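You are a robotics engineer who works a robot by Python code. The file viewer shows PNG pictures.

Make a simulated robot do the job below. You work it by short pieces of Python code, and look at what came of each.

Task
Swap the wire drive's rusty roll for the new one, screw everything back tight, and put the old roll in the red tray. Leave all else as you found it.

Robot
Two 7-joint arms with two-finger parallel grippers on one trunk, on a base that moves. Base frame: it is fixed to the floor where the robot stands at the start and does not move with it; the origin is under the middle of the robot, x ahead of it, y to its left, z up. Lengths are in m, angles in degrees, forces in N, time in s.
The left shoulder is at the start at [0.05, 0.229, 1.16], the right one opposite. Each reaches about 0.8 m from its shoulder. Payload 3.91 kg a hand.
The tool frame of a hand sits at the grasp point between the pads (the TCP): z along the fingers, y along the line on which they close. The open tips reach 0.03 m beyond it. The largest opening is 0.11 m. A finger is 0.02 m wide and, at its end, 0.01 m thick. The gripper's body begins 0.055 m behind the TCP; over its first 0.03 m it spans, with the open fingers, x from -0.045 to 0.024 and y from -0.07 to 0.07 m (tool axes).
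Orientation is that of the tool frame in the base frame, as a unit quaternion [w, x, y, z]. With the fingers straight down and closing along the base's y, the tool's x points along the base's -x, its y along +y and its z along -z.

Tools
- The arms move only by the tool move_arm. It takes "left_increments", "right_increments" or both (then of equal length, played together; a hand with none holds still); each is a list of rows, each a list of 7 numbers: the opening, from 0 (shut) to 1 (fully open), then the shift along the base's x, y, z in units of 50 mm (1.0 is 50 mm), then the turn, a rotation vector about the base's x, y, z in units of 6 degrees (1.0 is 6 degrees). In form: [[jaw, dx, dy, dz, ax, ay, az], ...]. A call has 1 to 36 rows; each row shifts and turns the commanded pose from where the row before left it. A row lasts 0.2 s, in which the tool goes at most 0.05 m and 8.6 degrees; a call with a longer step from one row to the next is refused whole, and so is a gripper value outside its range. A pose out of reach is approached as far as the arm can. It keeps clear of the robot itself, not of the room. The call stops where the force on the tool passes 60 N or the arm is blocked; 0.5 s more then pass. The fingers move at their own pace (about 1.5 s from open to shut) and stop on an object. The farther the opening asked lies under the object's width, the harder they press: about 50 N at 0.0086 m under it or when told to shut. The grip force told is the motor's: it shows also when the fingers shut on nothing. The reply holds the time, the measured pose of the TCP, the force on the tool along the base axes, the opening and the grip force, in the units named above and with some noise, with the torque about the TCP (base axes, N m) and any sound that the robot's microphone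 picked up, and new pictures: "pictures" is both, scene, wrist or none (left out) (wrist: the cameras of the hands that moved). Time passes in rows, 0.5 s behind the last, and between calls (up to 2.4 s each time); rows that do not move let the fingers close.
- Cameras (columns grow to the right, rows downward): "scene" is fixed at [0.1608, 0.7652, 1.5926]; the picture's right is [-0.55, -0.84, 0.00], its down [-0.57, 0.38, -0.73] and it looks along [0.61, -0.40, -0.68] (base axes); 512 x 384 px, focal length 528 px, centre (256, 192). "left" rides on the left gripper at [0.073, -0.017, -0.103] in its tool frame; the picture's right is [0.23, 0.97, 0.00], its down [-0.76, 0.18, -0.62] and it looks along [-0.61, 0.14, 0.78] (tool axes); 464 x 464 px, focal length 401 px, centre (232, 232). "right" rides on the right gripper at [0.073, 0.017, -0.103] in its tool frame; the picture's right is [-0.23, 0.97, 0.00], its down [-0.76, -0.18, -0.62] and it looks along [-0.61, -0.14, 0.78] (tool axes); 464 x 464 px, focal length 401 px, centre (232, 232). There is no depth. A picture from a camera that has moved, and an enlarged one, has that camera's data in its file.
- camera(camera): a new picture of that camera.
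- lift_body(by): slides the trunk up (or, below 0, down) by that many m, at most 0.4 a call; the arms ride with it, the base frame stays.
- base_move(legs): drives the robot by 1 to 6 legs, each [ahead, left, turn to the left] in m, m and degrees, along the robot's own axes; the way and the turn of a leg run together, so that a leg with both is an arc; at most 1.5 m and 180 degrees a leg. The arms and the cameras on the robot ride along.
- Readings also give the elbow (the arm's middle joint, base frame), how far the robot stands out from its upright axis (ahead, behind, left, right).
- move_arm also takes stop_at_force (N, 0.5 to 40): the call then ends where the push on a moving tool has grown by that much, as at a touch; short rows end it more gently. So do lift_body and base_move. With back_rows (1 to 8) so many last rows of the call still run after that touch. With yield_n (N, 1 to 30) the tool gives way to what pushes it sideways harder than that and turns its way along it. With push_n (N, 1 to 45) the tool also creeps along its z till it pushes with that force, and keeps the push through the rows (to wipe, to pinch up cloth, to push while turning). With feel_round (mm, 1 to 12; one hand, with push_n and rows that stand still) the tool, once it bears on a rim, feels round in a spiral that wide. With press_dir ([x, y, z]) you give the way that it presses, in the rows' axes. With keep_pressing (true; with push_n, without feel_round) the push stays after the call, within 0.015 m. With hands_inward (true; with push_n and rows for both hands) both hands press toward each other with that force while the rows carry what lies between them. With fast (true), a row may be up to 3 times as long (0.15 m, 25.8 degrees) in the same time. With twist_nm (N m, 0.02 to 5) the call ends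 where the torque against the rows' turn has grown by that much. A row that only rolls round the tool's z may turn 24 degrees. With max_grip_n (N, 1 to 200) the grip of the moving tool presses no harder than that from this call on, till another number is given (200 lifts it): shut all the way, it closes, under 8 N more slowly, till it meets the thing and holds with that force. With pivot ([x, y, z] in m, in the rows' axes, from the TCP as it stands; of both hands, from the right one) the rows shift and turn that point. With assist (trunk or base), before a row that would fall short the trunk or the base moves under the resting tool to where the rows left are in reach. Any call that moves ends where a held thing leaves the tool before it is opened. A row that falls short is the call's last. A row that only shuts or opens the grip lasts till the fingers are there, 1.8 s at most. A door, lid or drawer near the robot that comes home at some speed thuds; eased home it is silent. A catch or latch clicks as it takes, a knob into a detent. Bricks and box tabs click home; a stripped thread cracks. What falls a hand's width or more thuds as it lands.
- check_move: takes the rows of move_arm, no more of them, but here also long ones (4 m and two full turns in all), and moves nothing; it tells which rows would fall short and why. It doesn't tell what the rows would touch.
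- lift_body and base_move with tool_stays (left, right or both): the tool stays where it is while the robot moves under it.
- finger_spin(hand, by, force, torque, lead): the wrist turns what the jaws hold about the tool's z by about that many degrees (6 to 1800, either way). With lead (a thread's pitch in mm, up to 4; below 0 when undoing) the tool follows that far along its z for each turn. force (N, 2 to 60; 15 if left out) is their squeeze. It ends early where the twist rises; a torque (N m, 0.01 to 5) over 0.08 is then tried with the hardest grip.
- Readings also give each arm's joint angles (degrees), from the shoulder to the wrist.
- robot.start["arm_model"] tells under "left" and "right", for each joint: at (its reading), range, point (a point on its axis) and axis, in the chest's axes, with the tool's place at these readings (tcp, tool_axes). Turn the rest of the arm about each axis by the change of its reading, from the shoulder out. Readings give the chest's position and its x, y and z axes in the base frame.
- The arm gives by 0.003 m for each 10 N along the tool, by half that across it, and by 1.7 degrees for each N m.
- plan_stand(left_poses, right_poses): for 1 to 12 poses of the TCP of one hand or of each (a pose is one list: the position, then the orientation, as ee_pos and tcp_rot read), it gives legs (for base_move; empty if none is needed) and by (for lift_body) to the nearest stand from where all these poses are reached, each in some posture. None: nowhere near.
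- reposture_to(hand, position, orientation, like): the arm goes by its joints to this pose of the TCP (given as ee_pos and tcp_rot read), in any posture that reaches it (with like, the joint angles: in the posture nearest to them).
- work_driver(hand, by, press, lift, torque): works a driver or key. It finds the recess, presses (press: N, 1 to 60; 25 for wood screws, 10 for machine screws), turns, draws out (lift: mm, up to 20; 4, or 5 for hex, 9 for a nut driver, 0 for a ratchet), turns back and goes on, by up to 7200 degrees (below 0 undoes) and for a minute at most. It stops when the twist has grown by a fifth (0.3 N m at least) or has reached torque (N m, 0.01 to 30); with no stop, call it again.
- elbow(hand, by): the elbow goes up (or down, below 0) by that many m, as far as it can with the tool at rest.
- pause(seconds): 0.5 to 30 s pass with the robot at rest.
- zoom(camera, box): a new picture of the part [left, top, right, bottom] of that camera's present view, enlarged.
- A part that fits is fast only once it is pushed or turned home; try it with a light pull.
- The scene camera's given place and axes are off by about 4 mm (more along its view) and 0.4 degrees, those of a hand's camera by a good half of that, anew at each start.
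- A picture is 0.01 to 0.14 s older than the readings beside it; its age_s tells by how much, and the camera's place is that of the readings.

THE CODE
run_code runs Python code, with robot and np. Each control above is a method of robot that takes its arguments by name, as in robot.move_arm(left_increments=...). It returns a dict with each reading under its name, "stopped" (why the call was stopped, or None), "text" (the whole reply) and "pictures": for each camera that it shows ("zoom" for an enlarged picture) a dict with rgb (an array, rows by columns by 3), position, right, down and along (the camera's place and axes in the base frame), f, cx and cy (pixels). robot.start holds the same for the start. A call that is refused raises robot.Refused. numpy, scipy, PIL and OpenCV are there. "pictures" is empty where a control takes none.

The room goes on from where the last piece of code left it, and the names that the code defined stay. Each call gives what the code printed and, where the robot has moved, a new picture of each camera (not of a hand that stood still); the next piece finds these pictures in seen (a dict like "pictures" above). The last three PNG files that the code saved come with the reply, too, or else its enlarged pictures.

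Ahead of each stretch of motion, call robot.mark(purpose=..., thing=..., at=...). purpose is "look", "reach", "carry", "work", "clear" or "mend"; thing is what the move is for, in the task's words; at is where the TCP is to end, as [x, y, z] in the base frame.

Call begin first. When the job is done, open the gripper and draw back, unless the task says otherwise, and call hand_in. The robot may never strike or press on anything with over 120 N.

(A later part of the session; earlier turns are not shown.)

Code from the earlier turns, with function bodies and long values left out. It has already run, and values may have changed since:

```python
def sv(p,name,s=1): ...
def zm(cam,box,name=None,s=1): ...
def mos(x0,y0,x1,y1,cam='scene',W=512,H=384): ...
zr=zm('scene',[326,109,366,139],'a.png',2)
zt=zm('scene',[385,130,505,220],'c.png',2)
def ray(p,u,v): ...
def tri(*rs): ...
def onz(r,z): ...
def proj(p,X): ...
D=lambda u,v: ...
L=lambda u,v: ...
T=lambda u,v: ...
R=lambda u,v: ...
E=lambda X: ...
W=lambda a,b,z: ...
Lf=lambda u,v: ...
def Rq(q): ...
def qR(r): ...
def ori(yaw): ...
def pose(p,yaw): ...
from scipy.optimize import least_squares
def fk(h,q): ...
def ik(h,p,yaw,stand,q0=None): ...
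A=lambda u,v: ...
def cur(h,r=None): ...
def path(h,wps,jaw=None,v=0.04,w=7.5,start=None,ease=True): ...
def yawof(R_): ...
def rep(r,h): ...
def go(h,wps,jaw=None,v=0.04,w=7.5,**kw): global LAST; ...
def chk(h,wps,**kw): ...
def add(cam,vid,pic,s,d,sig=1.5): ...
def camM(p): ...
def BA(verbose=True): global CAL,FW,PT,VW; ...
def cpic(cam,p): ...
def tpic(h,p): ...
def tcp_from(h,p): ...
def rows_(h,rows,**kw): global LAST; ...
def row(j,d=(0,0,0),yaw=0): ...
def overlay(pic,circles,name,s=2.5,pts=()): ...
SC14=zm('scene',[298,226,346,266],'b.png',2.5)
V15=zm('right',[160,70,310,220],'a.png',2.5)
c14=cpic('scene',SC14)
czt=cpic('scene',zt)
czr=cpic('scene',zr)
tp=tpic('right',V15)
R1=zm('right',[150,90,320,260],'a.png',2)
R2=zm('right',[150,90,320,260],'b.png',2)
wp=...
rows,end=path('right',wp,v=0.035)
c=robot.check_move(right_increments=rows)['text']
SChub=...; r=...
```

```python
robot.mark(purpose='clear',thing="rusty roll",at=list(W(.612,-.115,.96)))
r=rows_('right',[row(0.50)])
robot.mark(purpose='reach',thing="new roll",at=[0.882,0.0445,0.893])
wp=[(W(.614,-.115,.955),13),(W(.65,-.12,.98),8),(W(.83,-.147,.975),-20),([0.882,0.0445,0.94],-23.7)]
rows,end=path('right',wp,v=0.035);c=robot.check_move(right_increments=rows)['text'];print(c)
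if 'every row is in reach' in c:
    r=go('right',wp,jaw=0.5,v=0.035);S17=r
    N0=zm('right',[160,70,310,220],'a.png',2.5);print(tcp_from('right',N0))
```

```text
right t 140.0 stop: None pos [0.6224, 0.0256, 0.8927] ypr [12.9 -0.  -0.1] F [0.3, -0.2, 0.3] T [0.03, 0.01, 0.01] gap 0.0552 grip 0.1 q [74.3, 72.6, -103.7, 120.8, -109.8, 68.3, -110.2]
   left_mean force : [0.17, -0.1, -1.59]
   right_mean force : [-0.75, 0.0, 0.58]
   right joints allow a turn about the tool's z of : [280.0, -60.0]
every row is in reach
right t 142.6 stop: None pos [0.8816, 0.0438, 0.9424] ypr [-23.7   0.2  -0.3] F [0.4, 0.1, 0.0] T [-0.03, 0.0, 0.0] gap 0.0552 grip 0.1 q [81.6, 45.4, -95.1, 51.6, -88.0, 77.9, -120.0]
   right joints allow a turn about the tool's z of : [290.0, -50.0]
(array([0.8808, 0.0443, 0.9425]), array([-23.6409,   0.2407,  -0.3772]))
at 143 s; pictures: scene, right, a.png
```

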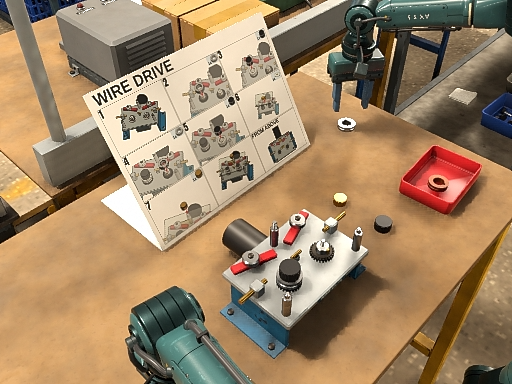

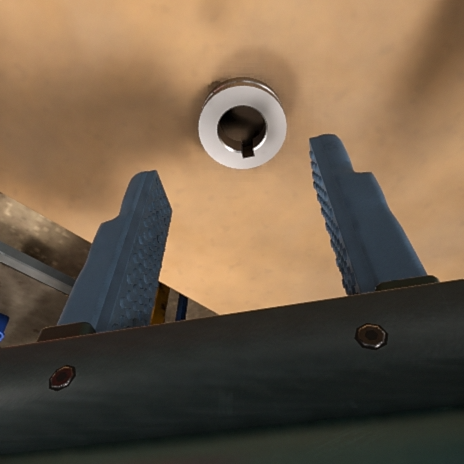

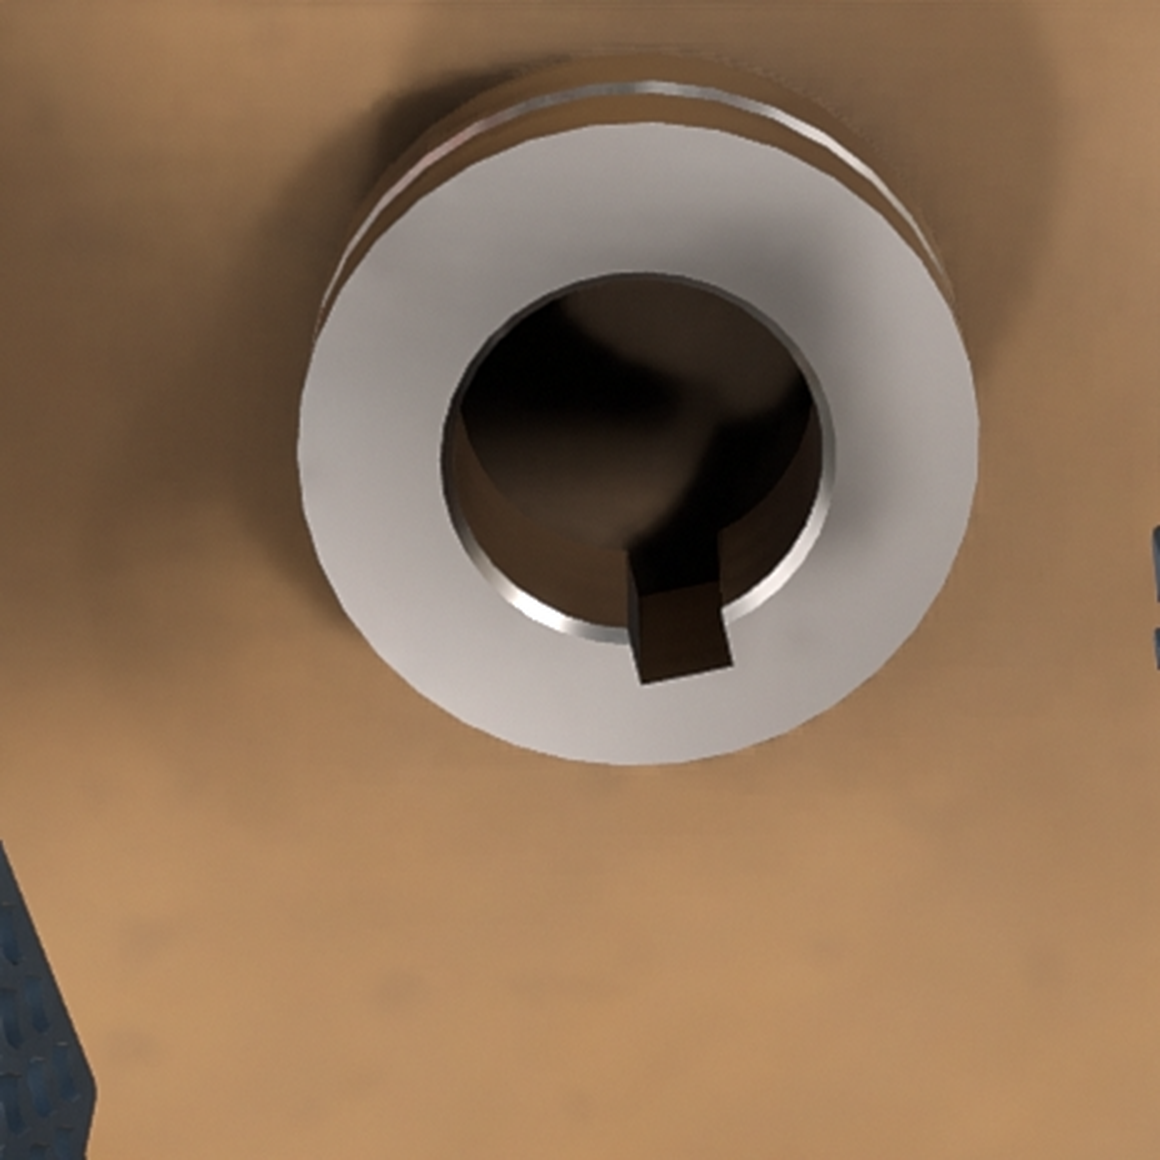

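```python
from scipy.ndimage import map_coordinates,gaussian_filter
def fitcirc(pic,c,rad,ang=(0,360),band=0.0012,fixr=None,it=3):
    im=gaussian_filter(np.asarray(pic['rgb']).astype(float),(0.7,0.7,0));c=np.array(c,float);z=c[2]
    angs=np.concatenate([np.arange(a,b,4) for a,b in (ang if isinstance(ang,list) else [ang])])
    for _ in range(it):
        P=[]
        for t in np.radians(angs):
            u=np.array([np.cos(t),np.sin(t),0]);rr=rad+np.linspace(-band,band,61)
            q=proj(pic,c+rr[:,None]*u)-0.5
            v=np.stack([map_coordinates(im[...,k],[q[:,1],q[:,0]],order=1,mode='nearest') for k in range(3)],1)
            g=np.linalg.norm(np.gradient(v,axis=0),axis=1);g=np.convolve(g,np.ones(5),'same');P.append(c+rr[g.argmax()]*u)
        P=np.array(P)
        s=least_squares(lambda x:(np.linalg.norm(P[:,:2]-x[:2],axis=1)-x[2])*1e4,[c[0],c[1],rad],loss='cauchy',x_scale=.001)
        c=np.array([s.x[0],s.x[1],z]);rad=s.x[2];band=max(band*.6,.0004)
    return c,rad,np.median(abs(s.fun))/1e4
np.set_printoptions(precision=5)
print('old V15',fitcirc(tpic('right',V15),[.0008,0,1.0208-.954],.02))
print('old R1',fitcirc(tpic('right',R1),[.0,0,.9724-.954],.02,ang=[(-50,50),(130,230)]))
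tp=tpic('right',N0);c0_=onz(ray(tp,638/2.5,452/2.5),.9424-.872)
c,rad,e=fitcirc(tp,c0_,.02);print('new',c,rad,e)
a=onz(ray(tp,641/2.5,685/2.5),c[2]);b=onz(ray(tp,733/2.5,665/2.5),c[2]);m=(a+b)/2-c;print(a,b,np.degrees(np.arctan2(m[1],m[0])))
t,Rr=cur('right',S17);print(t+Rr.apply(c),'kw dir',np.degrees(np.arctan2(*Rr.apply(m)[1::-1])))
```

```text
old V15 (array([-0.00021, -0.00029,  0.0668 ]), np.float64(0.01998455948652408), np.float64(3.0858882881299246e-05))
old R1 (array([-0.00105, -0.00011,  0.0184 ]), np.float64(0.020065086213574994), np.float64(3.413646023880078e-05))
new [-0.00026  0.00308  0.0704 ] 0.019999424660400864 2.6602360271903158e-05
[-0.01437  0.00023  0.0704 ] [-0.01431  0.00603  0.0704 ] 179.83540441085123
[0.88285 0.04614 0.87198] kw dir -23.488946391341106
at 143 s; pictures: none, as the robot has not moved
```

```python
robot.mark(purpose='reach',thing="new roll",at=[0.8828,0.0461,0.893])
r=go('right',[([0.8828,0.0461,0.893],-23.5)],jaw=0.48,v=0.015)
N1=zm('right',[150,90,320,260]);zz=r['right_ee_pos'][2]-.872
c,rad,e=fitcirc(tpic('right',N1),[0,0,zz],.02,ang=[(-60,60),(120,240)],band=.002);print(c,rad,e)
if np.linalg.norm(c[:2])<0.002 and r['right_ee_pos'][2]<0.8955:
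    r=rows_('right',[row(0)],max_grip_n=40);S18=r
N2=zm('right',[150,90,320,260],'a.png',2.5)
print(fitcirc(tpic('right',N2),[0,0,zz],.02,ang=[(-50,50),(130,230)],band=.002))
```

```text
right t 143.9 stop: None pos [0.8825, 0.0459, 0.8944] ypr [-23.5   0.1  -0.3] F [0.5, 0.6, 0.1] T [0.02, -0.03, -0.02] gap 0.0521 grip 0.0 q [75.6, 41.3, -95.1, 44.5, -87.5, 72.3, -123.0]
   right joints allow a turn about the tool's z of : [290.0, -50.0]
[0.00001 0.00071 0.0224 ] 0.01992656195707211 3.4598658399609405e-05
right t 144.9 stop: None pos [0.8826, 0.0461, 0.8943] ypr [-23.7   0.   -0.2] F [-0.1, -0.8, 0.2] T [0.05, -0.02, -0.01] gap 0.038 grip 38.3 q [75.5, 41.4, -95.0, 44.7, -87.5, 72.1, -122.9]
   left_mean force : [-0.14, -0.04, -1.68]
   right_mean force : [-0.08, -0.03, 0.03]
   right joints allow a turn about the tool's z of : [290.0, -50.0]
(array([-0.00039, -0.00008,  0.0224 ]), np.float64(0.02005430268203087), np.float64(3.1547996395346264e-05))
at 145 s; pictures: scene, right, a.png
```

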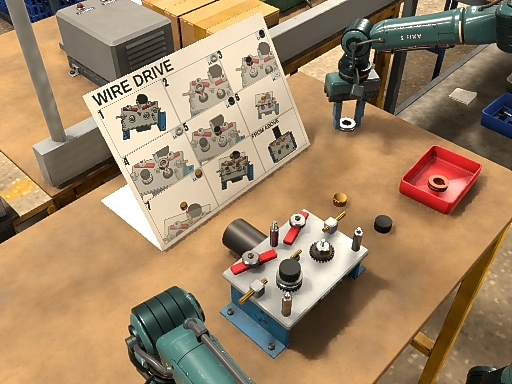

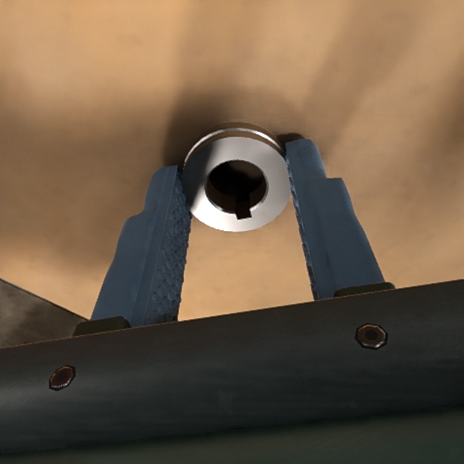

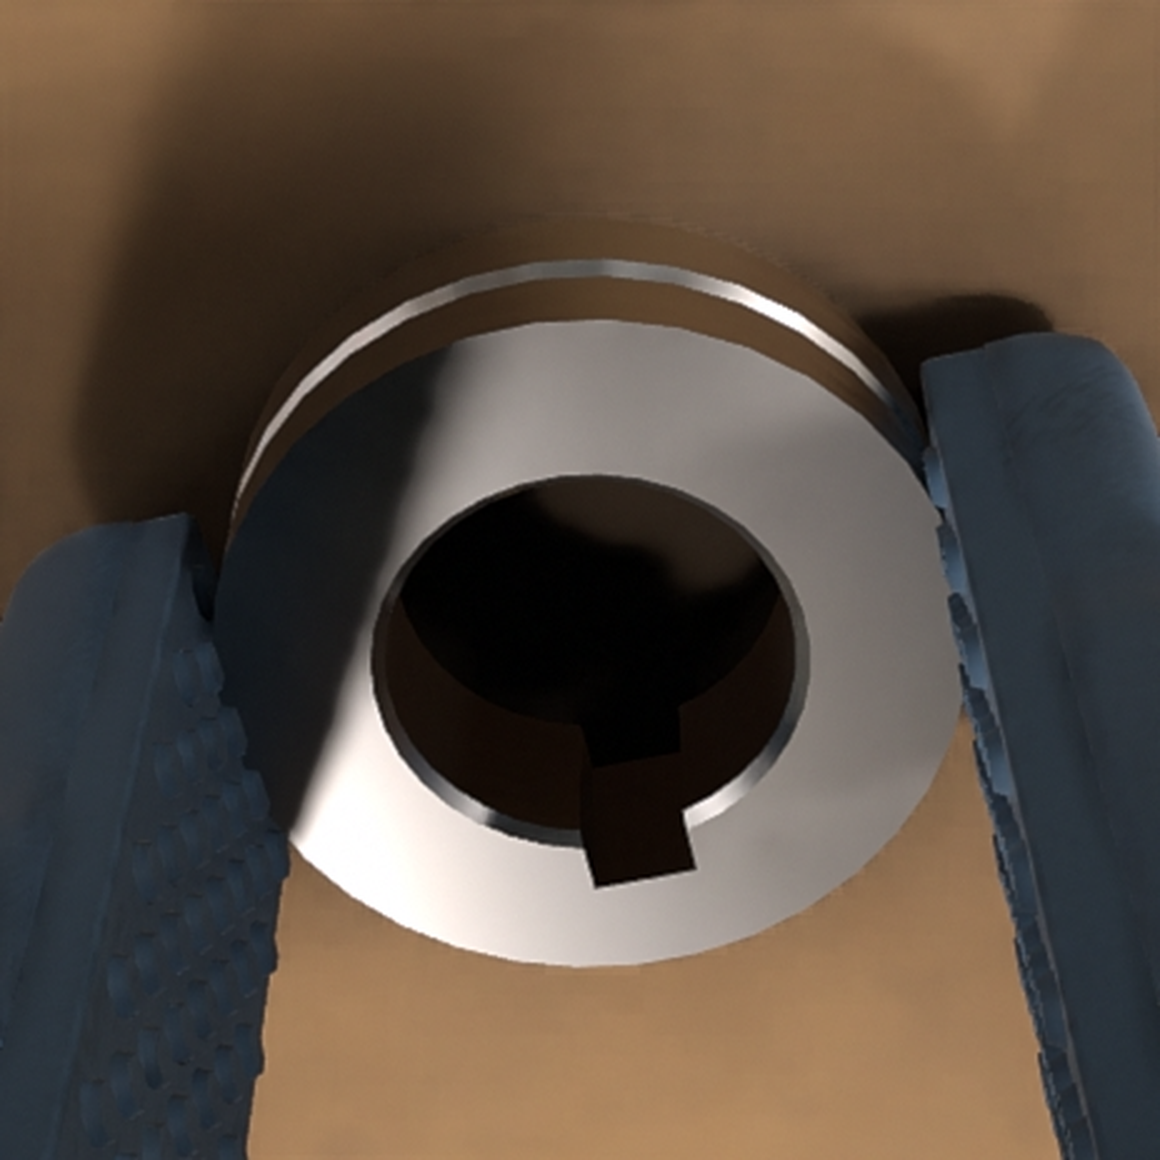

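```python
HUB=np.array([0.5688,0.376,0])
wp=[([0.88,0.046,0.93],-27),(W(.82,-.12,.99),-55),(W(.70,.05,1.04),-115),(W(.645,.19,1.045),-158),(HUB+[0,0,1.035],-167.2),(HUB+[0,0,1.010],-167.2)]
rows,end=path('right',wp,v=0.035,w=7.5);c=robot.check_move(right_increments=rows)['text'];print(len(rows),c)
if 'every row is in reach' in c:
    robot.mark(purpose='carry',thing="new roll",at=[0.5688,0.376,0.976])
    r=go('right',wp,jaw=0,v=0.035);S19=r
    N3=zm('right',[150,90,320,260],'a.png',2.5);print(tcp_from('right',N3))
    V19=zm('right',[0,0,464,464],'b.png',2.5)
    SC19=zm('scene',[286,212,362,269],'c.png',2.5)
```

```text
22 every row is in reach
right t 149.7 stop: None pos [0.57, 0.378, 1.0104] ypr [-167.3    0.1    0.5] F [0.7, 0.1, -1.2] T [0.02, 0.01, -0.02] gap 0.038 grip 37.6 q [88.2, 9.3, -94.5, 81.6, -91.2, 84.6, 89.7]
   right joints allow a turn about the tool's z of : [80.0, -260.0]
(array([0.5703 , 0.37785, 1.00975]), array([-167.2575 ,   -0.19733,    0.35782]))
at 150 s; pictures: scene, right, a.png, b.png, c.png
```

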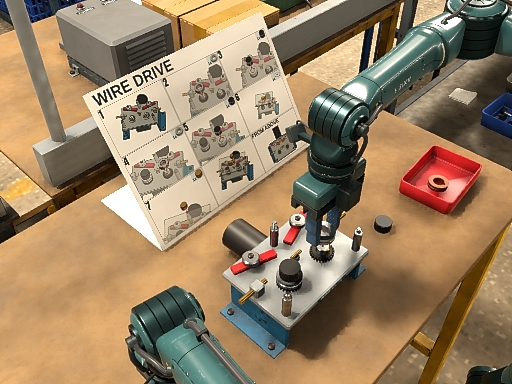

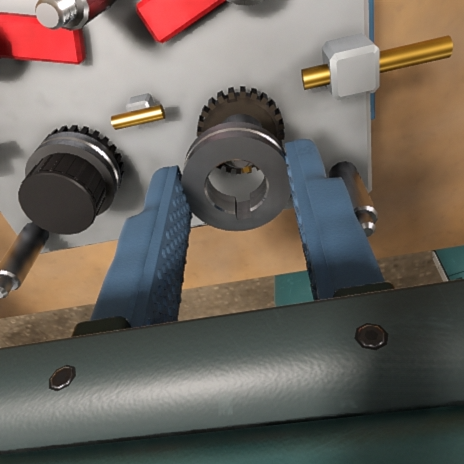

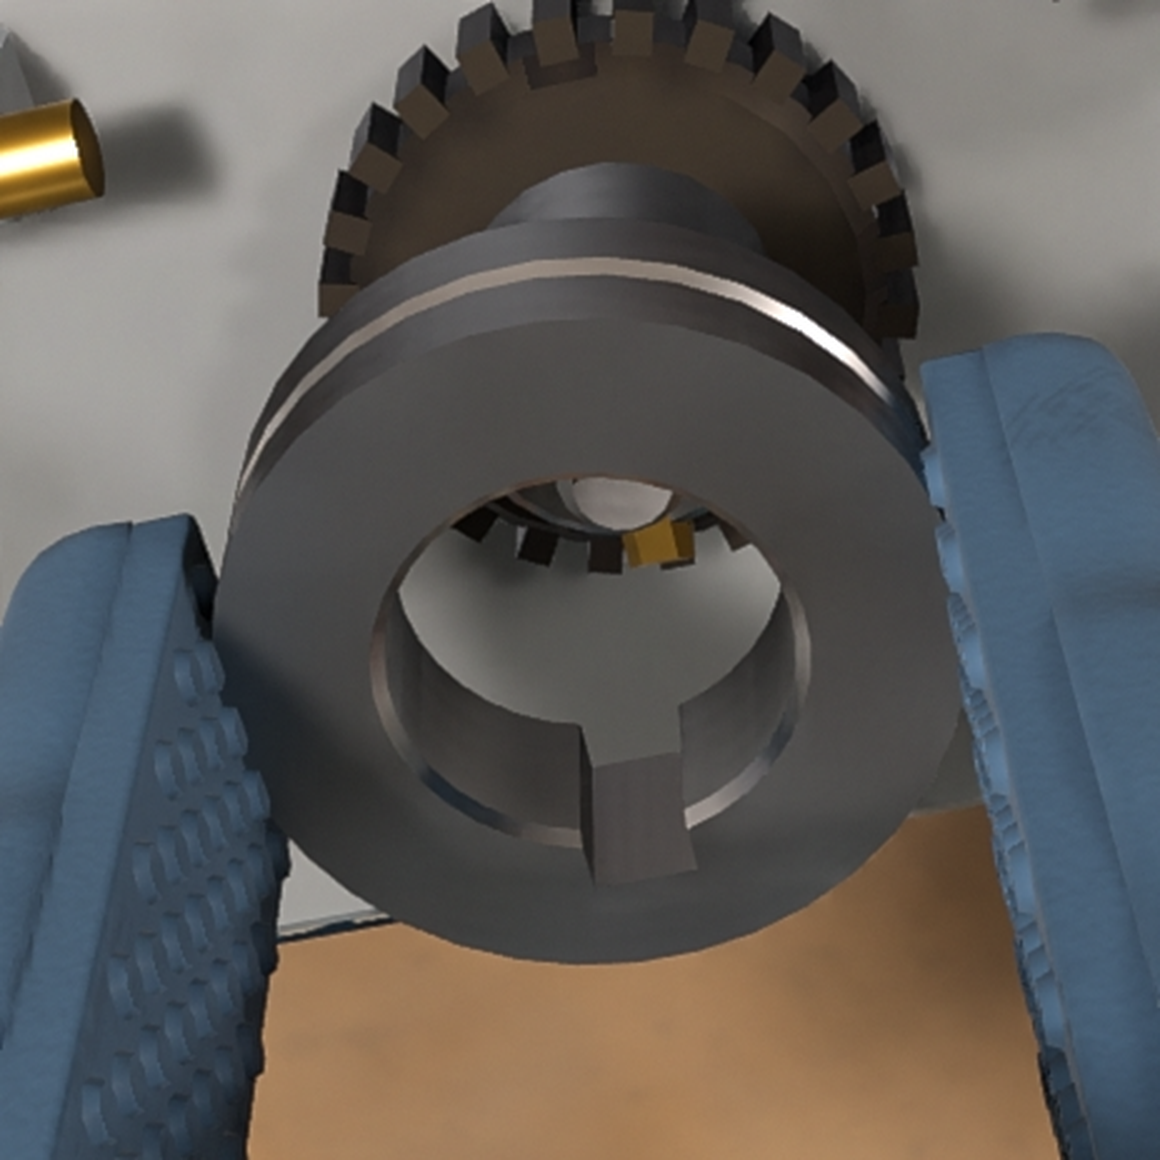

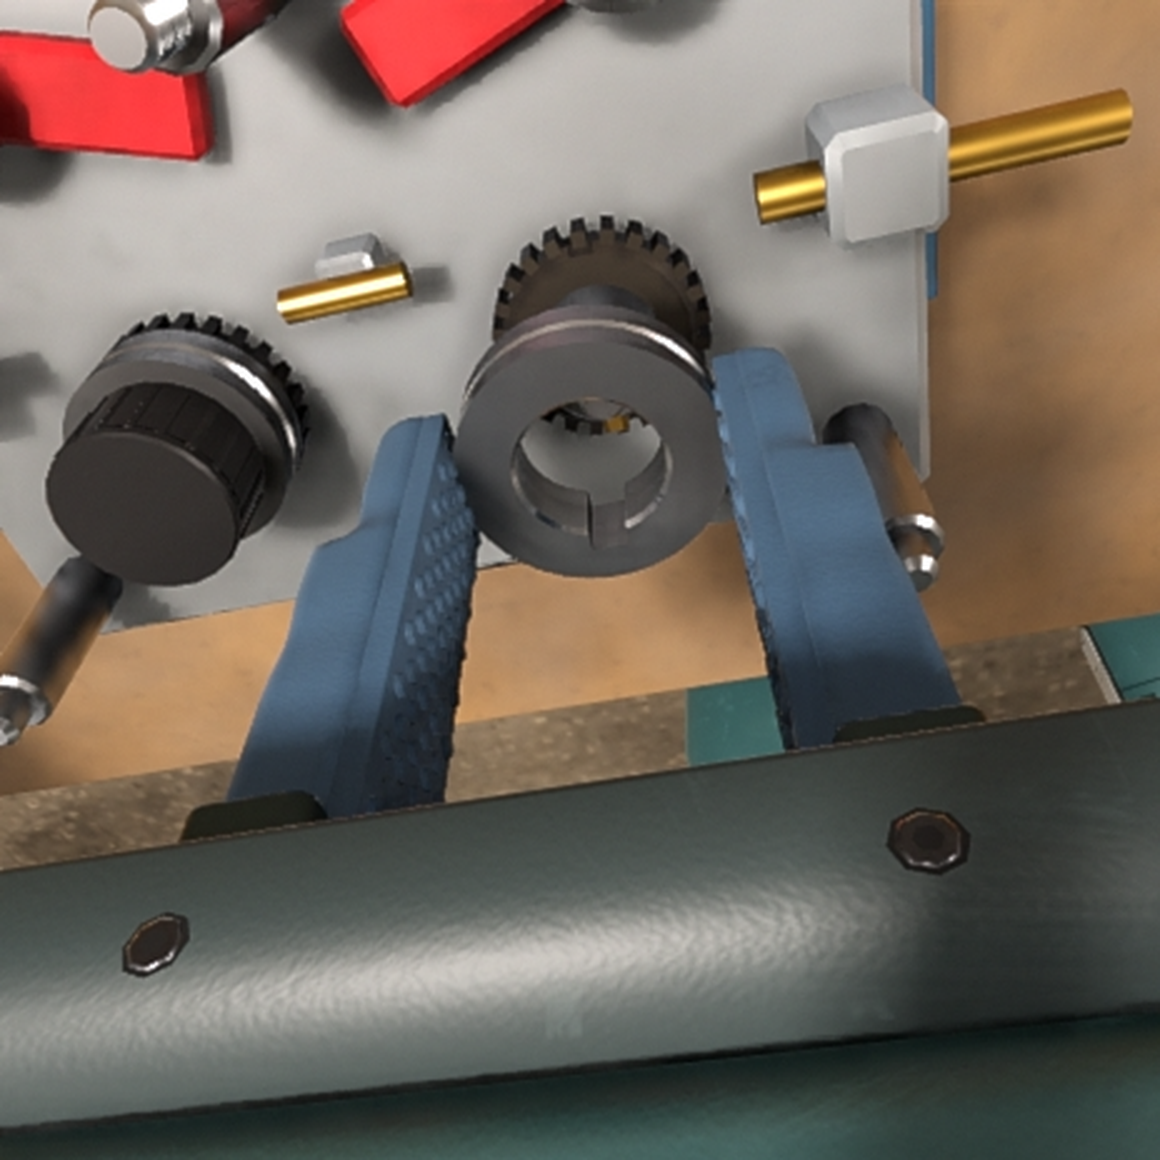

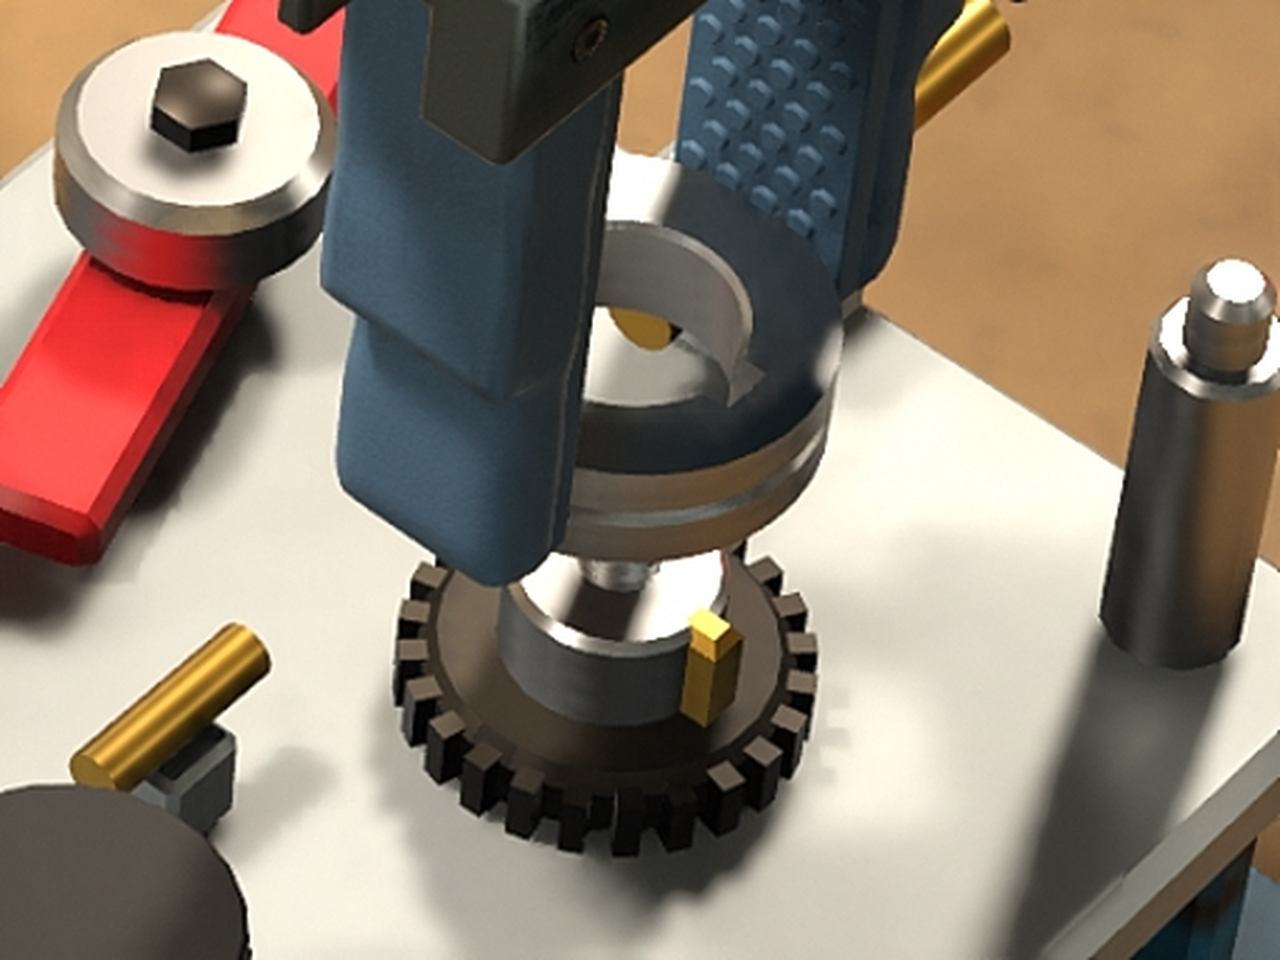

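```python
add('right','V19',V19,2.5,{'pinR':(923,577),'stud':(118,39),'blackL':(142,509),'blockR':(890,186)},2)
add('right','V19',N3,2.5,{'hubstud':(622,484),'keyend':(656,561)},4)
add('right','V15',V15,2.5,{'hubstud':(583,589),'keyend':(535,293)},4)
add('right','R1',R1,2,{'hubstud':(470,678),'keyend':(427,404)},4)
add('right','R2',R2,2,{'hubstud':(447,431),'keyend':(412,202)},4)
add('scene',None,SChub,2.5,{'hubstud':(673,346),'keyend':(806,568)},5)
BA()
tp=tpic('right',N3)
c,rad,e=fitcirc(tp,[0,0,.0222],.0115,ang=[(-160,160)],band=.0006);print('bore',c,rad,e)
print('outer',fitcirc(tp,[0,0,.0222],.02,ang=[(-50,50),(130,230)],band=.001))
a=onz(ray(tp,594/2.5,886/2.5),c[2]);b=onz(ray(tp,697/2.5,868/2.5),c[2]);m=(a+b)/2-c;print('kw',np.degrees(np.arctan2(m[1],m[0])))
zt_=1.0101
s_=onz(ray(tp,622/2.5,484/2.5),zt_-PT['hubstud'][2]);k_=onz(ray(tp,656/2.5,561/2.5),zt_-PT['keyend'][2]);print(s_,k_,np.degrees(np.arctan2(*(k_-s_)[1::-1])))
t,Rr=cur('right',S19);cw=t+Rr.apply(c);print('roll world',cw)
overlay(cpic('scene',SC19),[(cw,.02,(0,255,0)),(cw,.0115,(0,255,0)),(np.r_[PT['hubstud'][:2],.942],.0107,(255,255,0))],'a.png')
```

```text
cost 48.71700750637583 298
{'scene': array([-0.00718,  0.0005 ,  0.00103,  0.00002, -0.00246, -0.00153]), 'left': array([ 0.00028, -0.0001 , -0.00127,  0.00387, -0.00025,  0.00177]), 'right': array([-0.00142, -0.00347, -0.00028, -0.0026 ,  0.00139,  0.00343])} [0.00953 0.02983 0.00089]
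{'L0': array([ 0.00002,  0.00024, -0.00018,  0.00032, -0.00014,  0.00014]), 'R1': array([ 0.00089, -0.00063, -0.00004, -0.00022, -0.00024, -0.00003]), 'R2': array([ 0.00147,  0.00018,  0.00006,  0.00012, -0.00032, -0.00006]), 'V1': array([-0.00022, -0.00008,  0.00016, -0.0003 ,  0.00046, -0.00008]), 'V10': array([-0.00021,  0.00147,  0.00021,  0.00037,  0.00005,  0.00021]), 'V15': array([-0.00071,  0.00004, -0.00002,  0.00001,  0.00029,  0.00006]), 'V19': array([ 0.00007,  0.00024, -0.0002 ,  0.00012, -0.     ,  0.00006]), 'V2': array([ 0.00001, -0.00019,  0.00019, -0.00005, -0.00014,  0.00016]), 'V3': array([-0.00006,  0.00042, -0.00017,  0.0003 , -0.0001 ,  0.00023]), 'V6': array([ 0.00092,  0.00114, -0.00013,  0.00042, -0.00022, -0.00021]), 'V8': array([-0.00023, -0.00046,  0.00013, -0.00031,  0.00021, -0.00021])}
black [0.56915 0.37608 0.97124] [0.63833 0.24064 0.97124] [0.00043 0.00036 0.00117]
blackL [0.55137 0.45454 0.97117] [0.63837 0.32109 0.97117] [0.00037 0.00033 0.00116]
blockL [0.56157 0.50662 0.95558] [0.65985 0.36961 0.95558] [0.00058 0.00049 0.00121]
blockR [0.60032 0.33262 0.95568] [0.6591  0.19136 0.95568] [0.00037 0.00043 0.00119]
boltL [0.61241 0.48438 0.95728] [0.7045  0.33666 0.95728] [0.00048 0.00035 0.00125]
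boltR [0.63717 0.37489 0.95727] [0.70439 0.22441 0.95727] [0.00053 0.00039 0.00126]
brass [0.62657 0.4303  0.99462] [0.70633 0.28079 0.99462] [0.00065 0.00031 0.00138]
cFL [0.61692 0.52767 0.97923] [0.71849 0.37789 0.97923] [0.00056 0.00048 0.00116]
cFR [0.65964 0.338   0.97929] [0.71813 0.18346 0.97929] [0.00059 0.00049 0.00118]
cNL [0.49379 0.49956 0.97925] [0.5922  0.37775 0.97925] [0.00051 0.00046 0.00118]
cNR [0.53681 0.31026 0.9792 ] [0.59221 0.18362 0.9792 ] [0.00052 0.00065 0.00118]
foot [0.4902  0.5223  0.86211] [0.59373 0.40072 0.86211] [0.00064 0.00057 0.00164]
footbolt [0.50769 0.51526 0.86735] [0.60923 0.38997 0.86735] [0.00095 0.00065 0.00193]
handle [0.57635 0.41898 1.00103] [0.65485 0.28088 1.00103] [0.00048 0.00032 0.00139]
hubstud [0.56892 0.37599 0.96516] [0.63808 0.2406  0.96516] [0.00032 0.00031 0.0011 ]
keyend [0.55675 0.37335 0.95309] [0.62563 0.24073 0.95309] [0.00031 0.00033 0.00113]
pinL [0.50836 0.49094 0.98183] [0.6045  0.36611 0.98183] [0.00051 0.00044 0.00112]
pinR [0.54596 0.3242  0.98182] [0.60422 0.19518 0.98182] [0.00034 0.00041 0.0011 ]
stud [0.62634 0.43008 0.98876] [0.70606 0.28063 0.98876] [0.00038 0.00031 0.00109]
tubeL [0.55199 0.54269 0.94984] [0.6585  0.40691 0.94984] [0.00065 0.00051 0.00139]
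[('left', 'V6', 'pinR', array([-0.7,  2.7])), ('right', 'V19', 'pinR', array([-2.2, -0.4]))]
[ 0.1  0.3 -0.4 -0.6  0.  -0.2  0.  -0.6  0.4 -0.7  0.4 -0.1  0.2  2.4
  0.1 -0.  -0.   1.   0.1 -0.8 -0.5 -0.6 -1.3  0.8 -1.2  1.3 -1.8  0.1
  0.1  0.3 -0.7 -0.  -0.1 -0.1  0.6 -1.8  0.4 -2.3  0.2 -0.3  0.1 -0.4
  0.5 -1. ]
bore [-0.00039 -0.00007  0.0222 ] 0.011539130739312075 0.00010190125164041137
outer (array([-0.00016, -0.00003,  0.0222 ]), np.float64(0.02000586257023568), np.float64(3.0219613693680675e-05))
kw 179.83449648511032
[-0.00189  0.00166  0.04494] [-0.01438  0.00144  0.05701] -178.9790515098744
roll world [0.56958 0.37816 0.9882 ]
at 150 s; pictures: a.png
```

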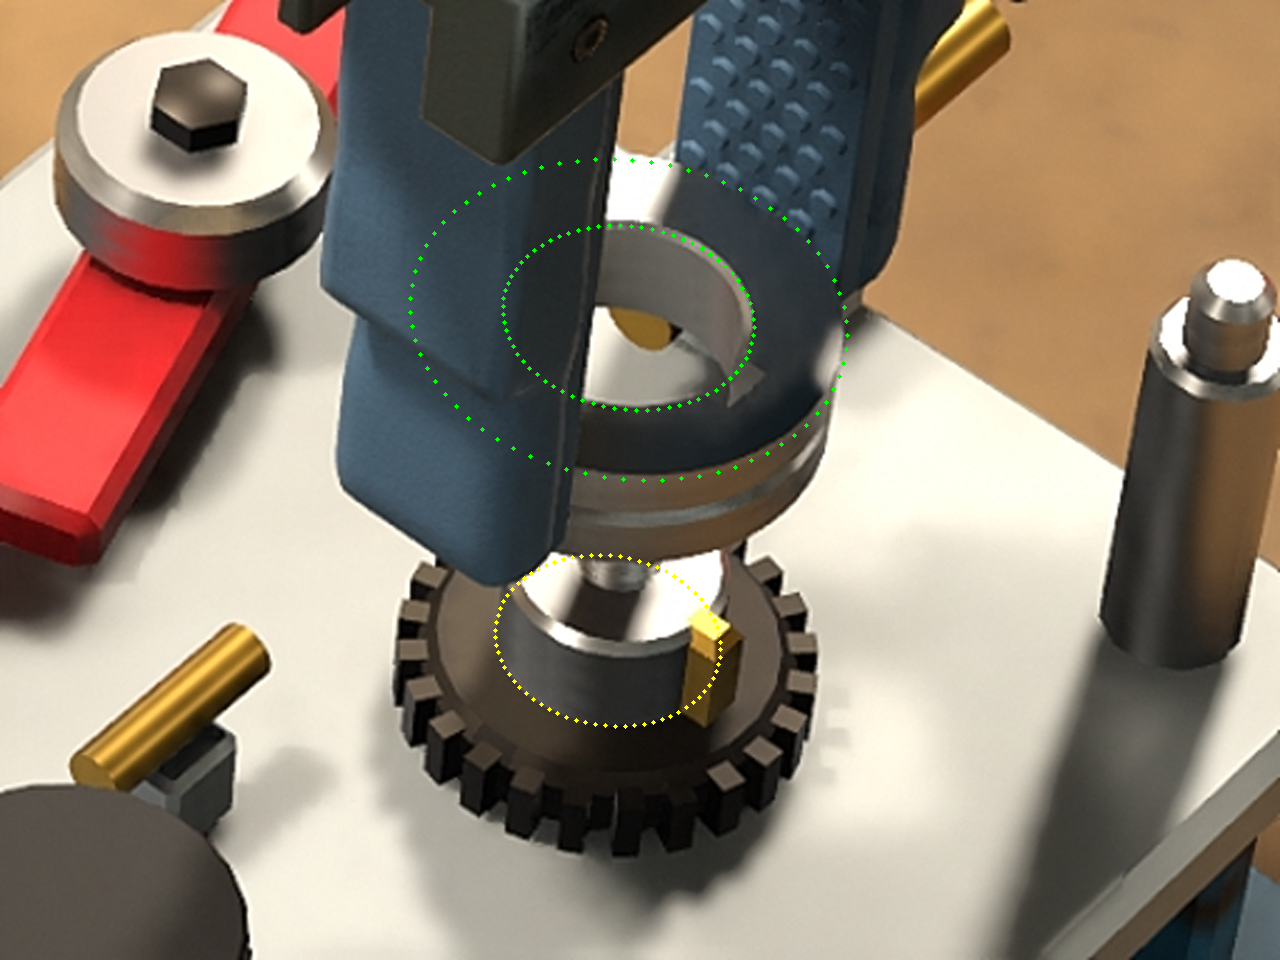

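```python
r=go('right',[(HUB+[-0.0005,-0.0006,0.991],-167.5)],jaw=0,v=0.006);S20=r
N4=zm('right',[150,90,320,260],'a.png',2.5);print(tcp_from('right',N4))
tp=tpic('right',N4);zt_=(r['right_ee_pos'][2]+tcp_from('right',N4)[0][2])/2
print('outer',fitcirc(tp,[0,0,.0222],.02,ang=[(-50,50),(130,230)],band=.001))
print('stud',fitcirc(tp,[0,0,zt_-.9652],.003,band=.001))
overlay(tp,[([0,0,zt_-.9652],.003,(0,255,0)),([0,0,zt_-.9531],.0097,(255,255,0))],'a.png')
```

```text
right t 151.0 stop: None pos [0.5691, 0.3766, 0.9918] ypr [-167.7    0.     0.3] F [0.6, 0.2, -1.0] T [-0.03, -0.02, 0.03] gap 0.038 grip 37.7 q [86.5, 9.4, -95.7, 81.6, -92.7, 83.0, 90.4]
   right joints allow a turn about the tool's z of : [80.0, -260.0]
(array([0.56887, 0.37593, 0.99121]), array([-167.77823,   -0.23001,    0.35571]))
outer (array([-0.00018, -0.00004,  0.0222 ]), np.float64(0.020019123524728958), np.float64(2.3556196828106862e-05))
stud (array([-0.     ,  0.00041,  0.0263 ]), np.float64(0.0030359480074530817), np.float64(6.753494577781865e-05))
at 151 s; pictures: scene, right, a.png
```

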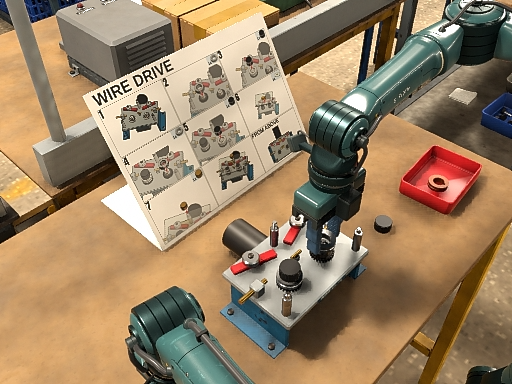

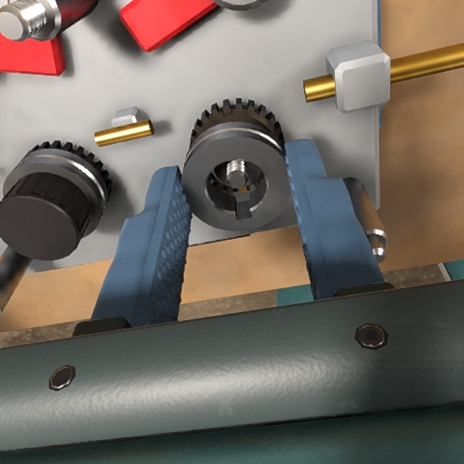

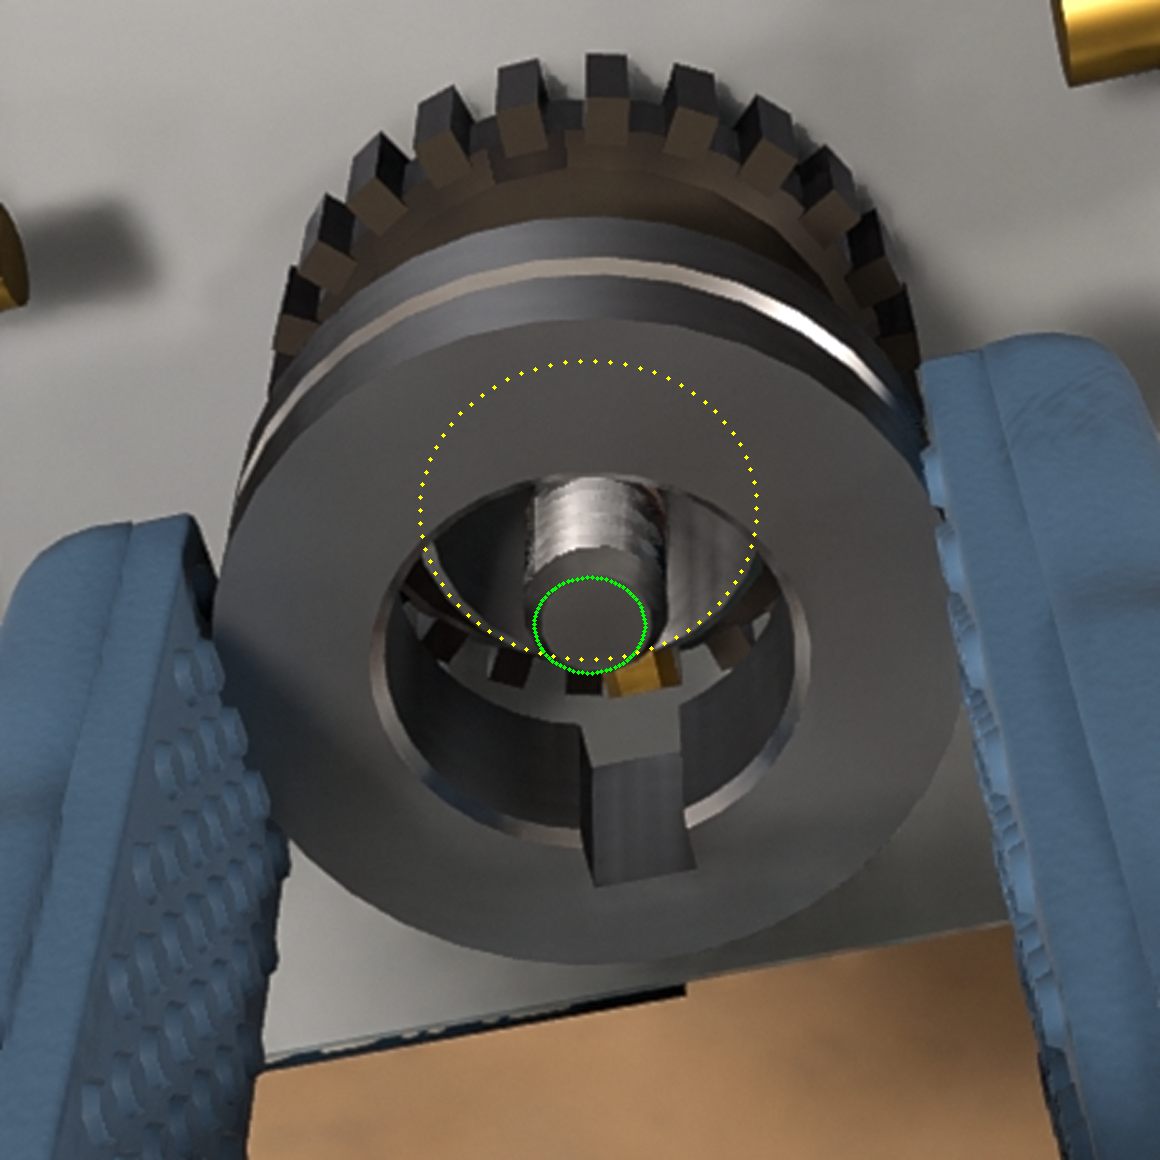

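```python
robot.mark(purpose='work',thing="new roll",at=[0.5688,0.376,0.976])
r=go('right',[(HUB+[-0.0004,-0.0009,0.988],-167.5),(HUB+[-0.0004,-0.0008,0.9725],-167.5)],jaw=0,v=0.002,stop_at_force=8);S21=r
N5=zm('right',[150,90,320,260],'a.png',2.5);print(tcp_from('right',N5))
zm('scene',[298,226,346,266],'b.png',2.5)
```

```text
right t 153.4 stop: None pos [0.5686, 0.3745, 0.9771] ypr [-167.7    0.     0.3] F [0.8, 0.6, 7.5] T [-0.02, 0.03, 0.08] gap 0.038 grip 38.2 q [85.0, 9.3, -96.5, 81.0, -93.9, 81.7, 90.1]
   right joints allow a turn about the tool's z of : [80.0, -260.0]
(array([0.56857, 0.37435, 0.97755]), array([-167.55434,   -0.11959,    0.42094]))
at 153 s; pictures: scene, right, a.png, b.png
```

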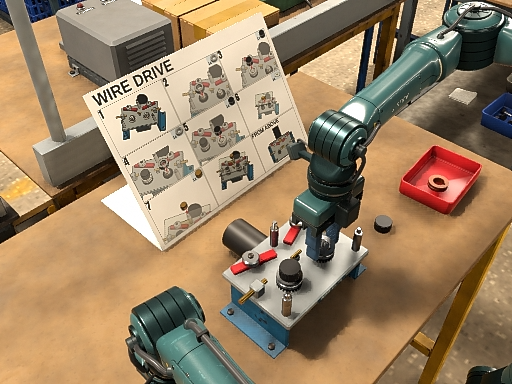

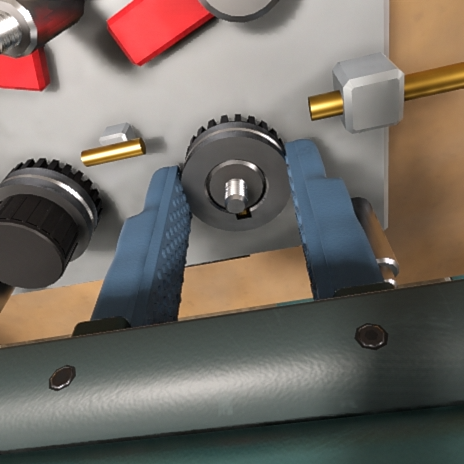

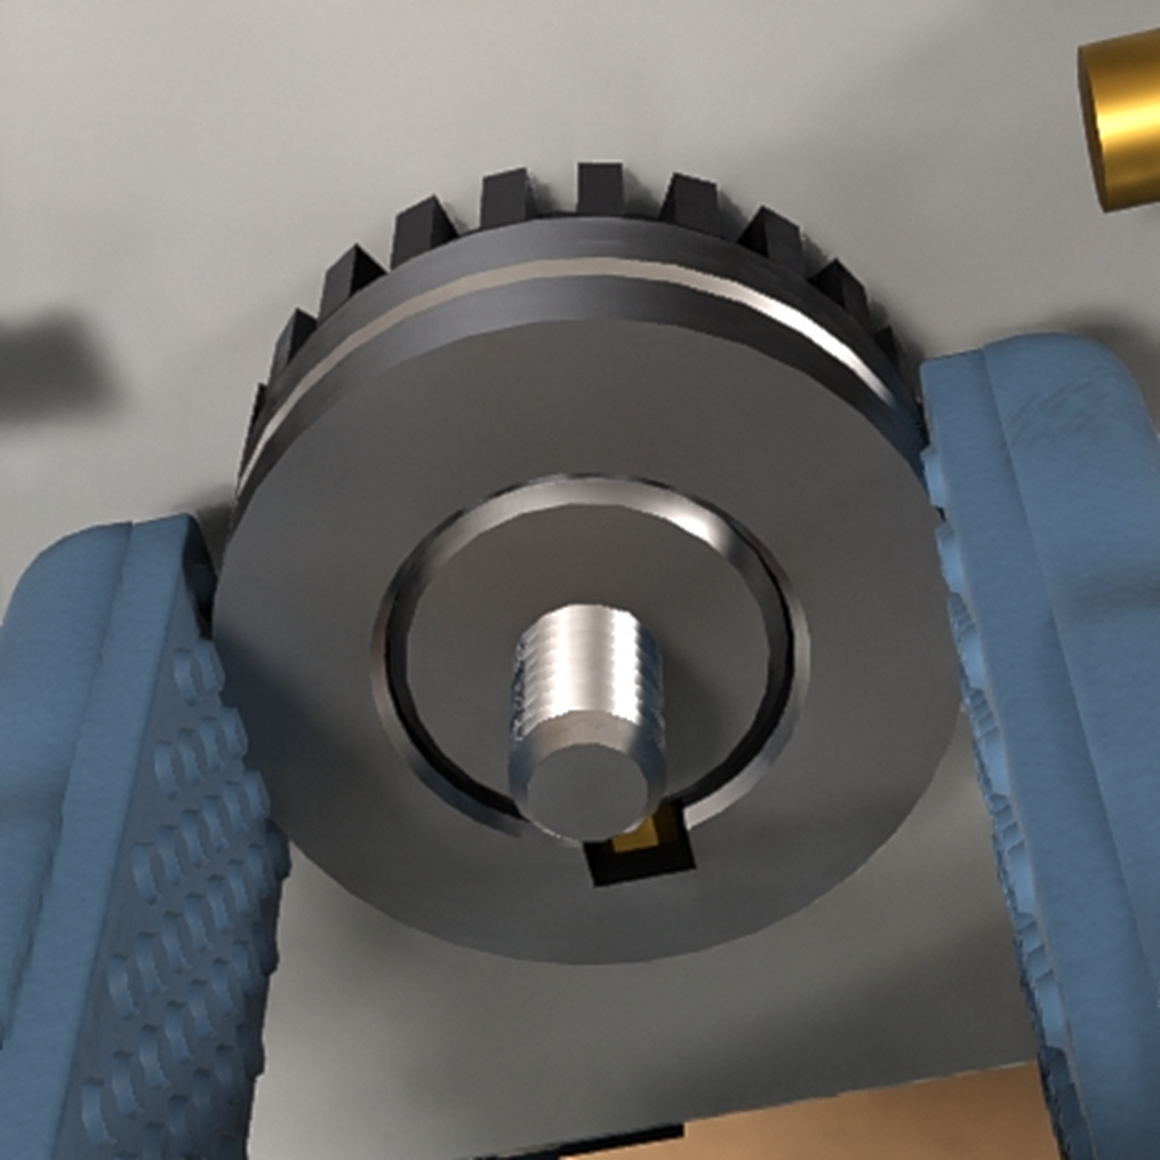

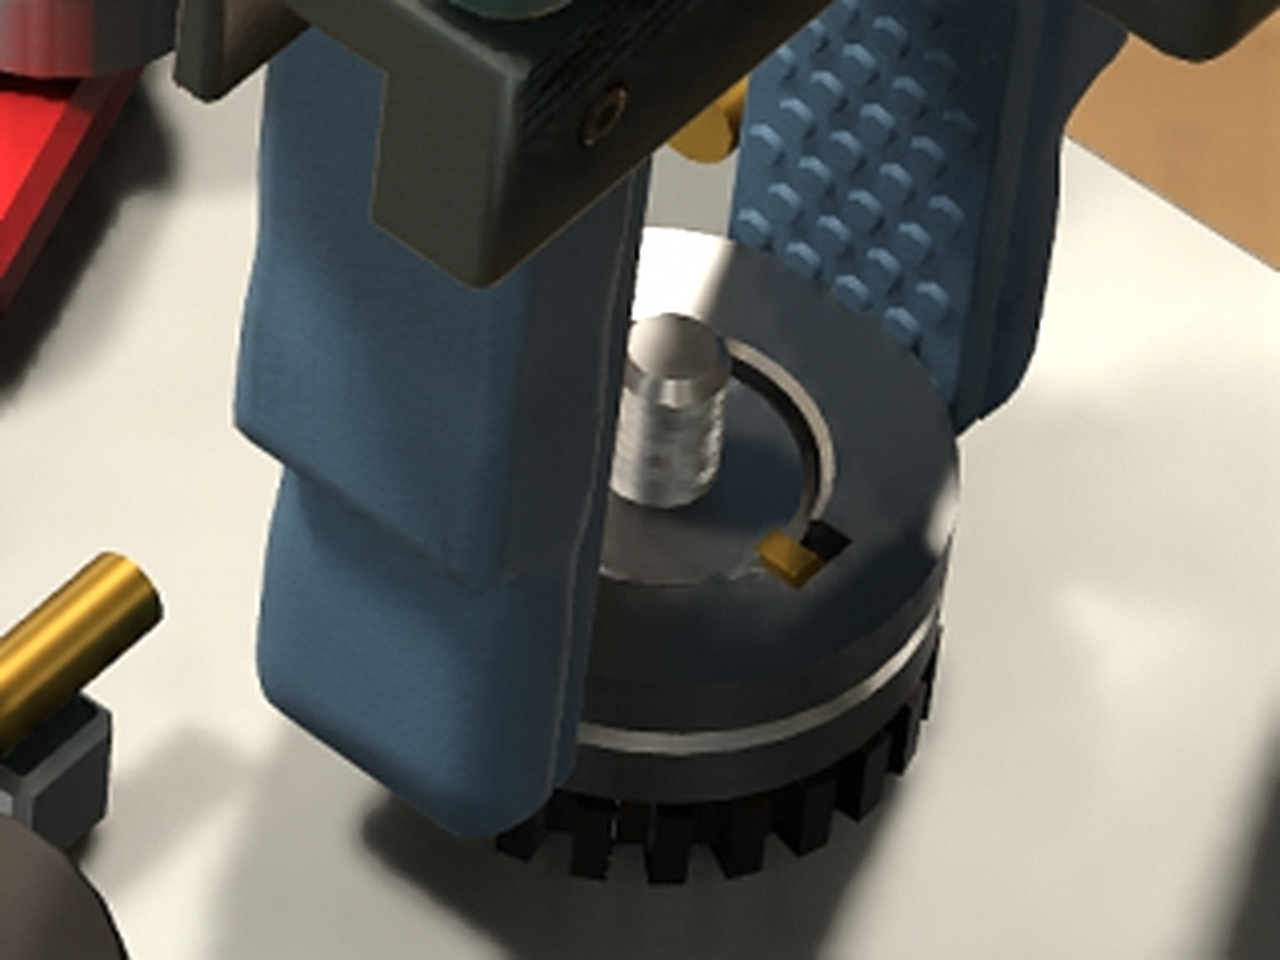

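```python
r=rows_('right',[row(0,(0,0,-.0015)),row(0,(0,0,-.0015)),row(0),row(0)]);print(r['text'][-300:])
N6=zm('right',[150,90,320,260],'a.png',2.5);print(tcp_from('right',N6))
SC22=zm('scene',[298,226,346,266],'b.png',2.5)
```

```text
right t 154.3 stop: None pos [0.5686, 0.3746, 0.977] ypr [-167.7   -0.1    0.4] F [-0.4, 0.3, 10.7] T [-0.17, 0.02, 0.05] gap 0.038 grip 38.5 q [85.0, 9.2, -96.6, 80.9, -93.9, 81.7, 90.1]
   left_mean force : [-0.3, -0.09, -1.23]
   right_mean force : [0.42, 0.59, 12.2]
   right joints allow a turn about the tool's z of : [80.0, -260.0]
bout the tool's z of: [80.0, -260.0]
trunk travel left (down, up): [-0.459, 0.044]
robot x, y, heading: [0.1758, 0.1257, 30.2]
stands out: [0.588, 0.295, 0.515, 0.319]
chest position: [0.1735, 0.1238, 1.2393]
chest axes: [[0.8653, 0.5013, 0.0007], [-0.5013, 0.8653, -0.0001], [-0.0007, -0.0003, 1.0]]
(array([0.56858, 0.37434, 0.97757]), array([-167.59255,   -0.18484,    0.38496]))
at 154 s; pictures: scene, a.png, b.png
```

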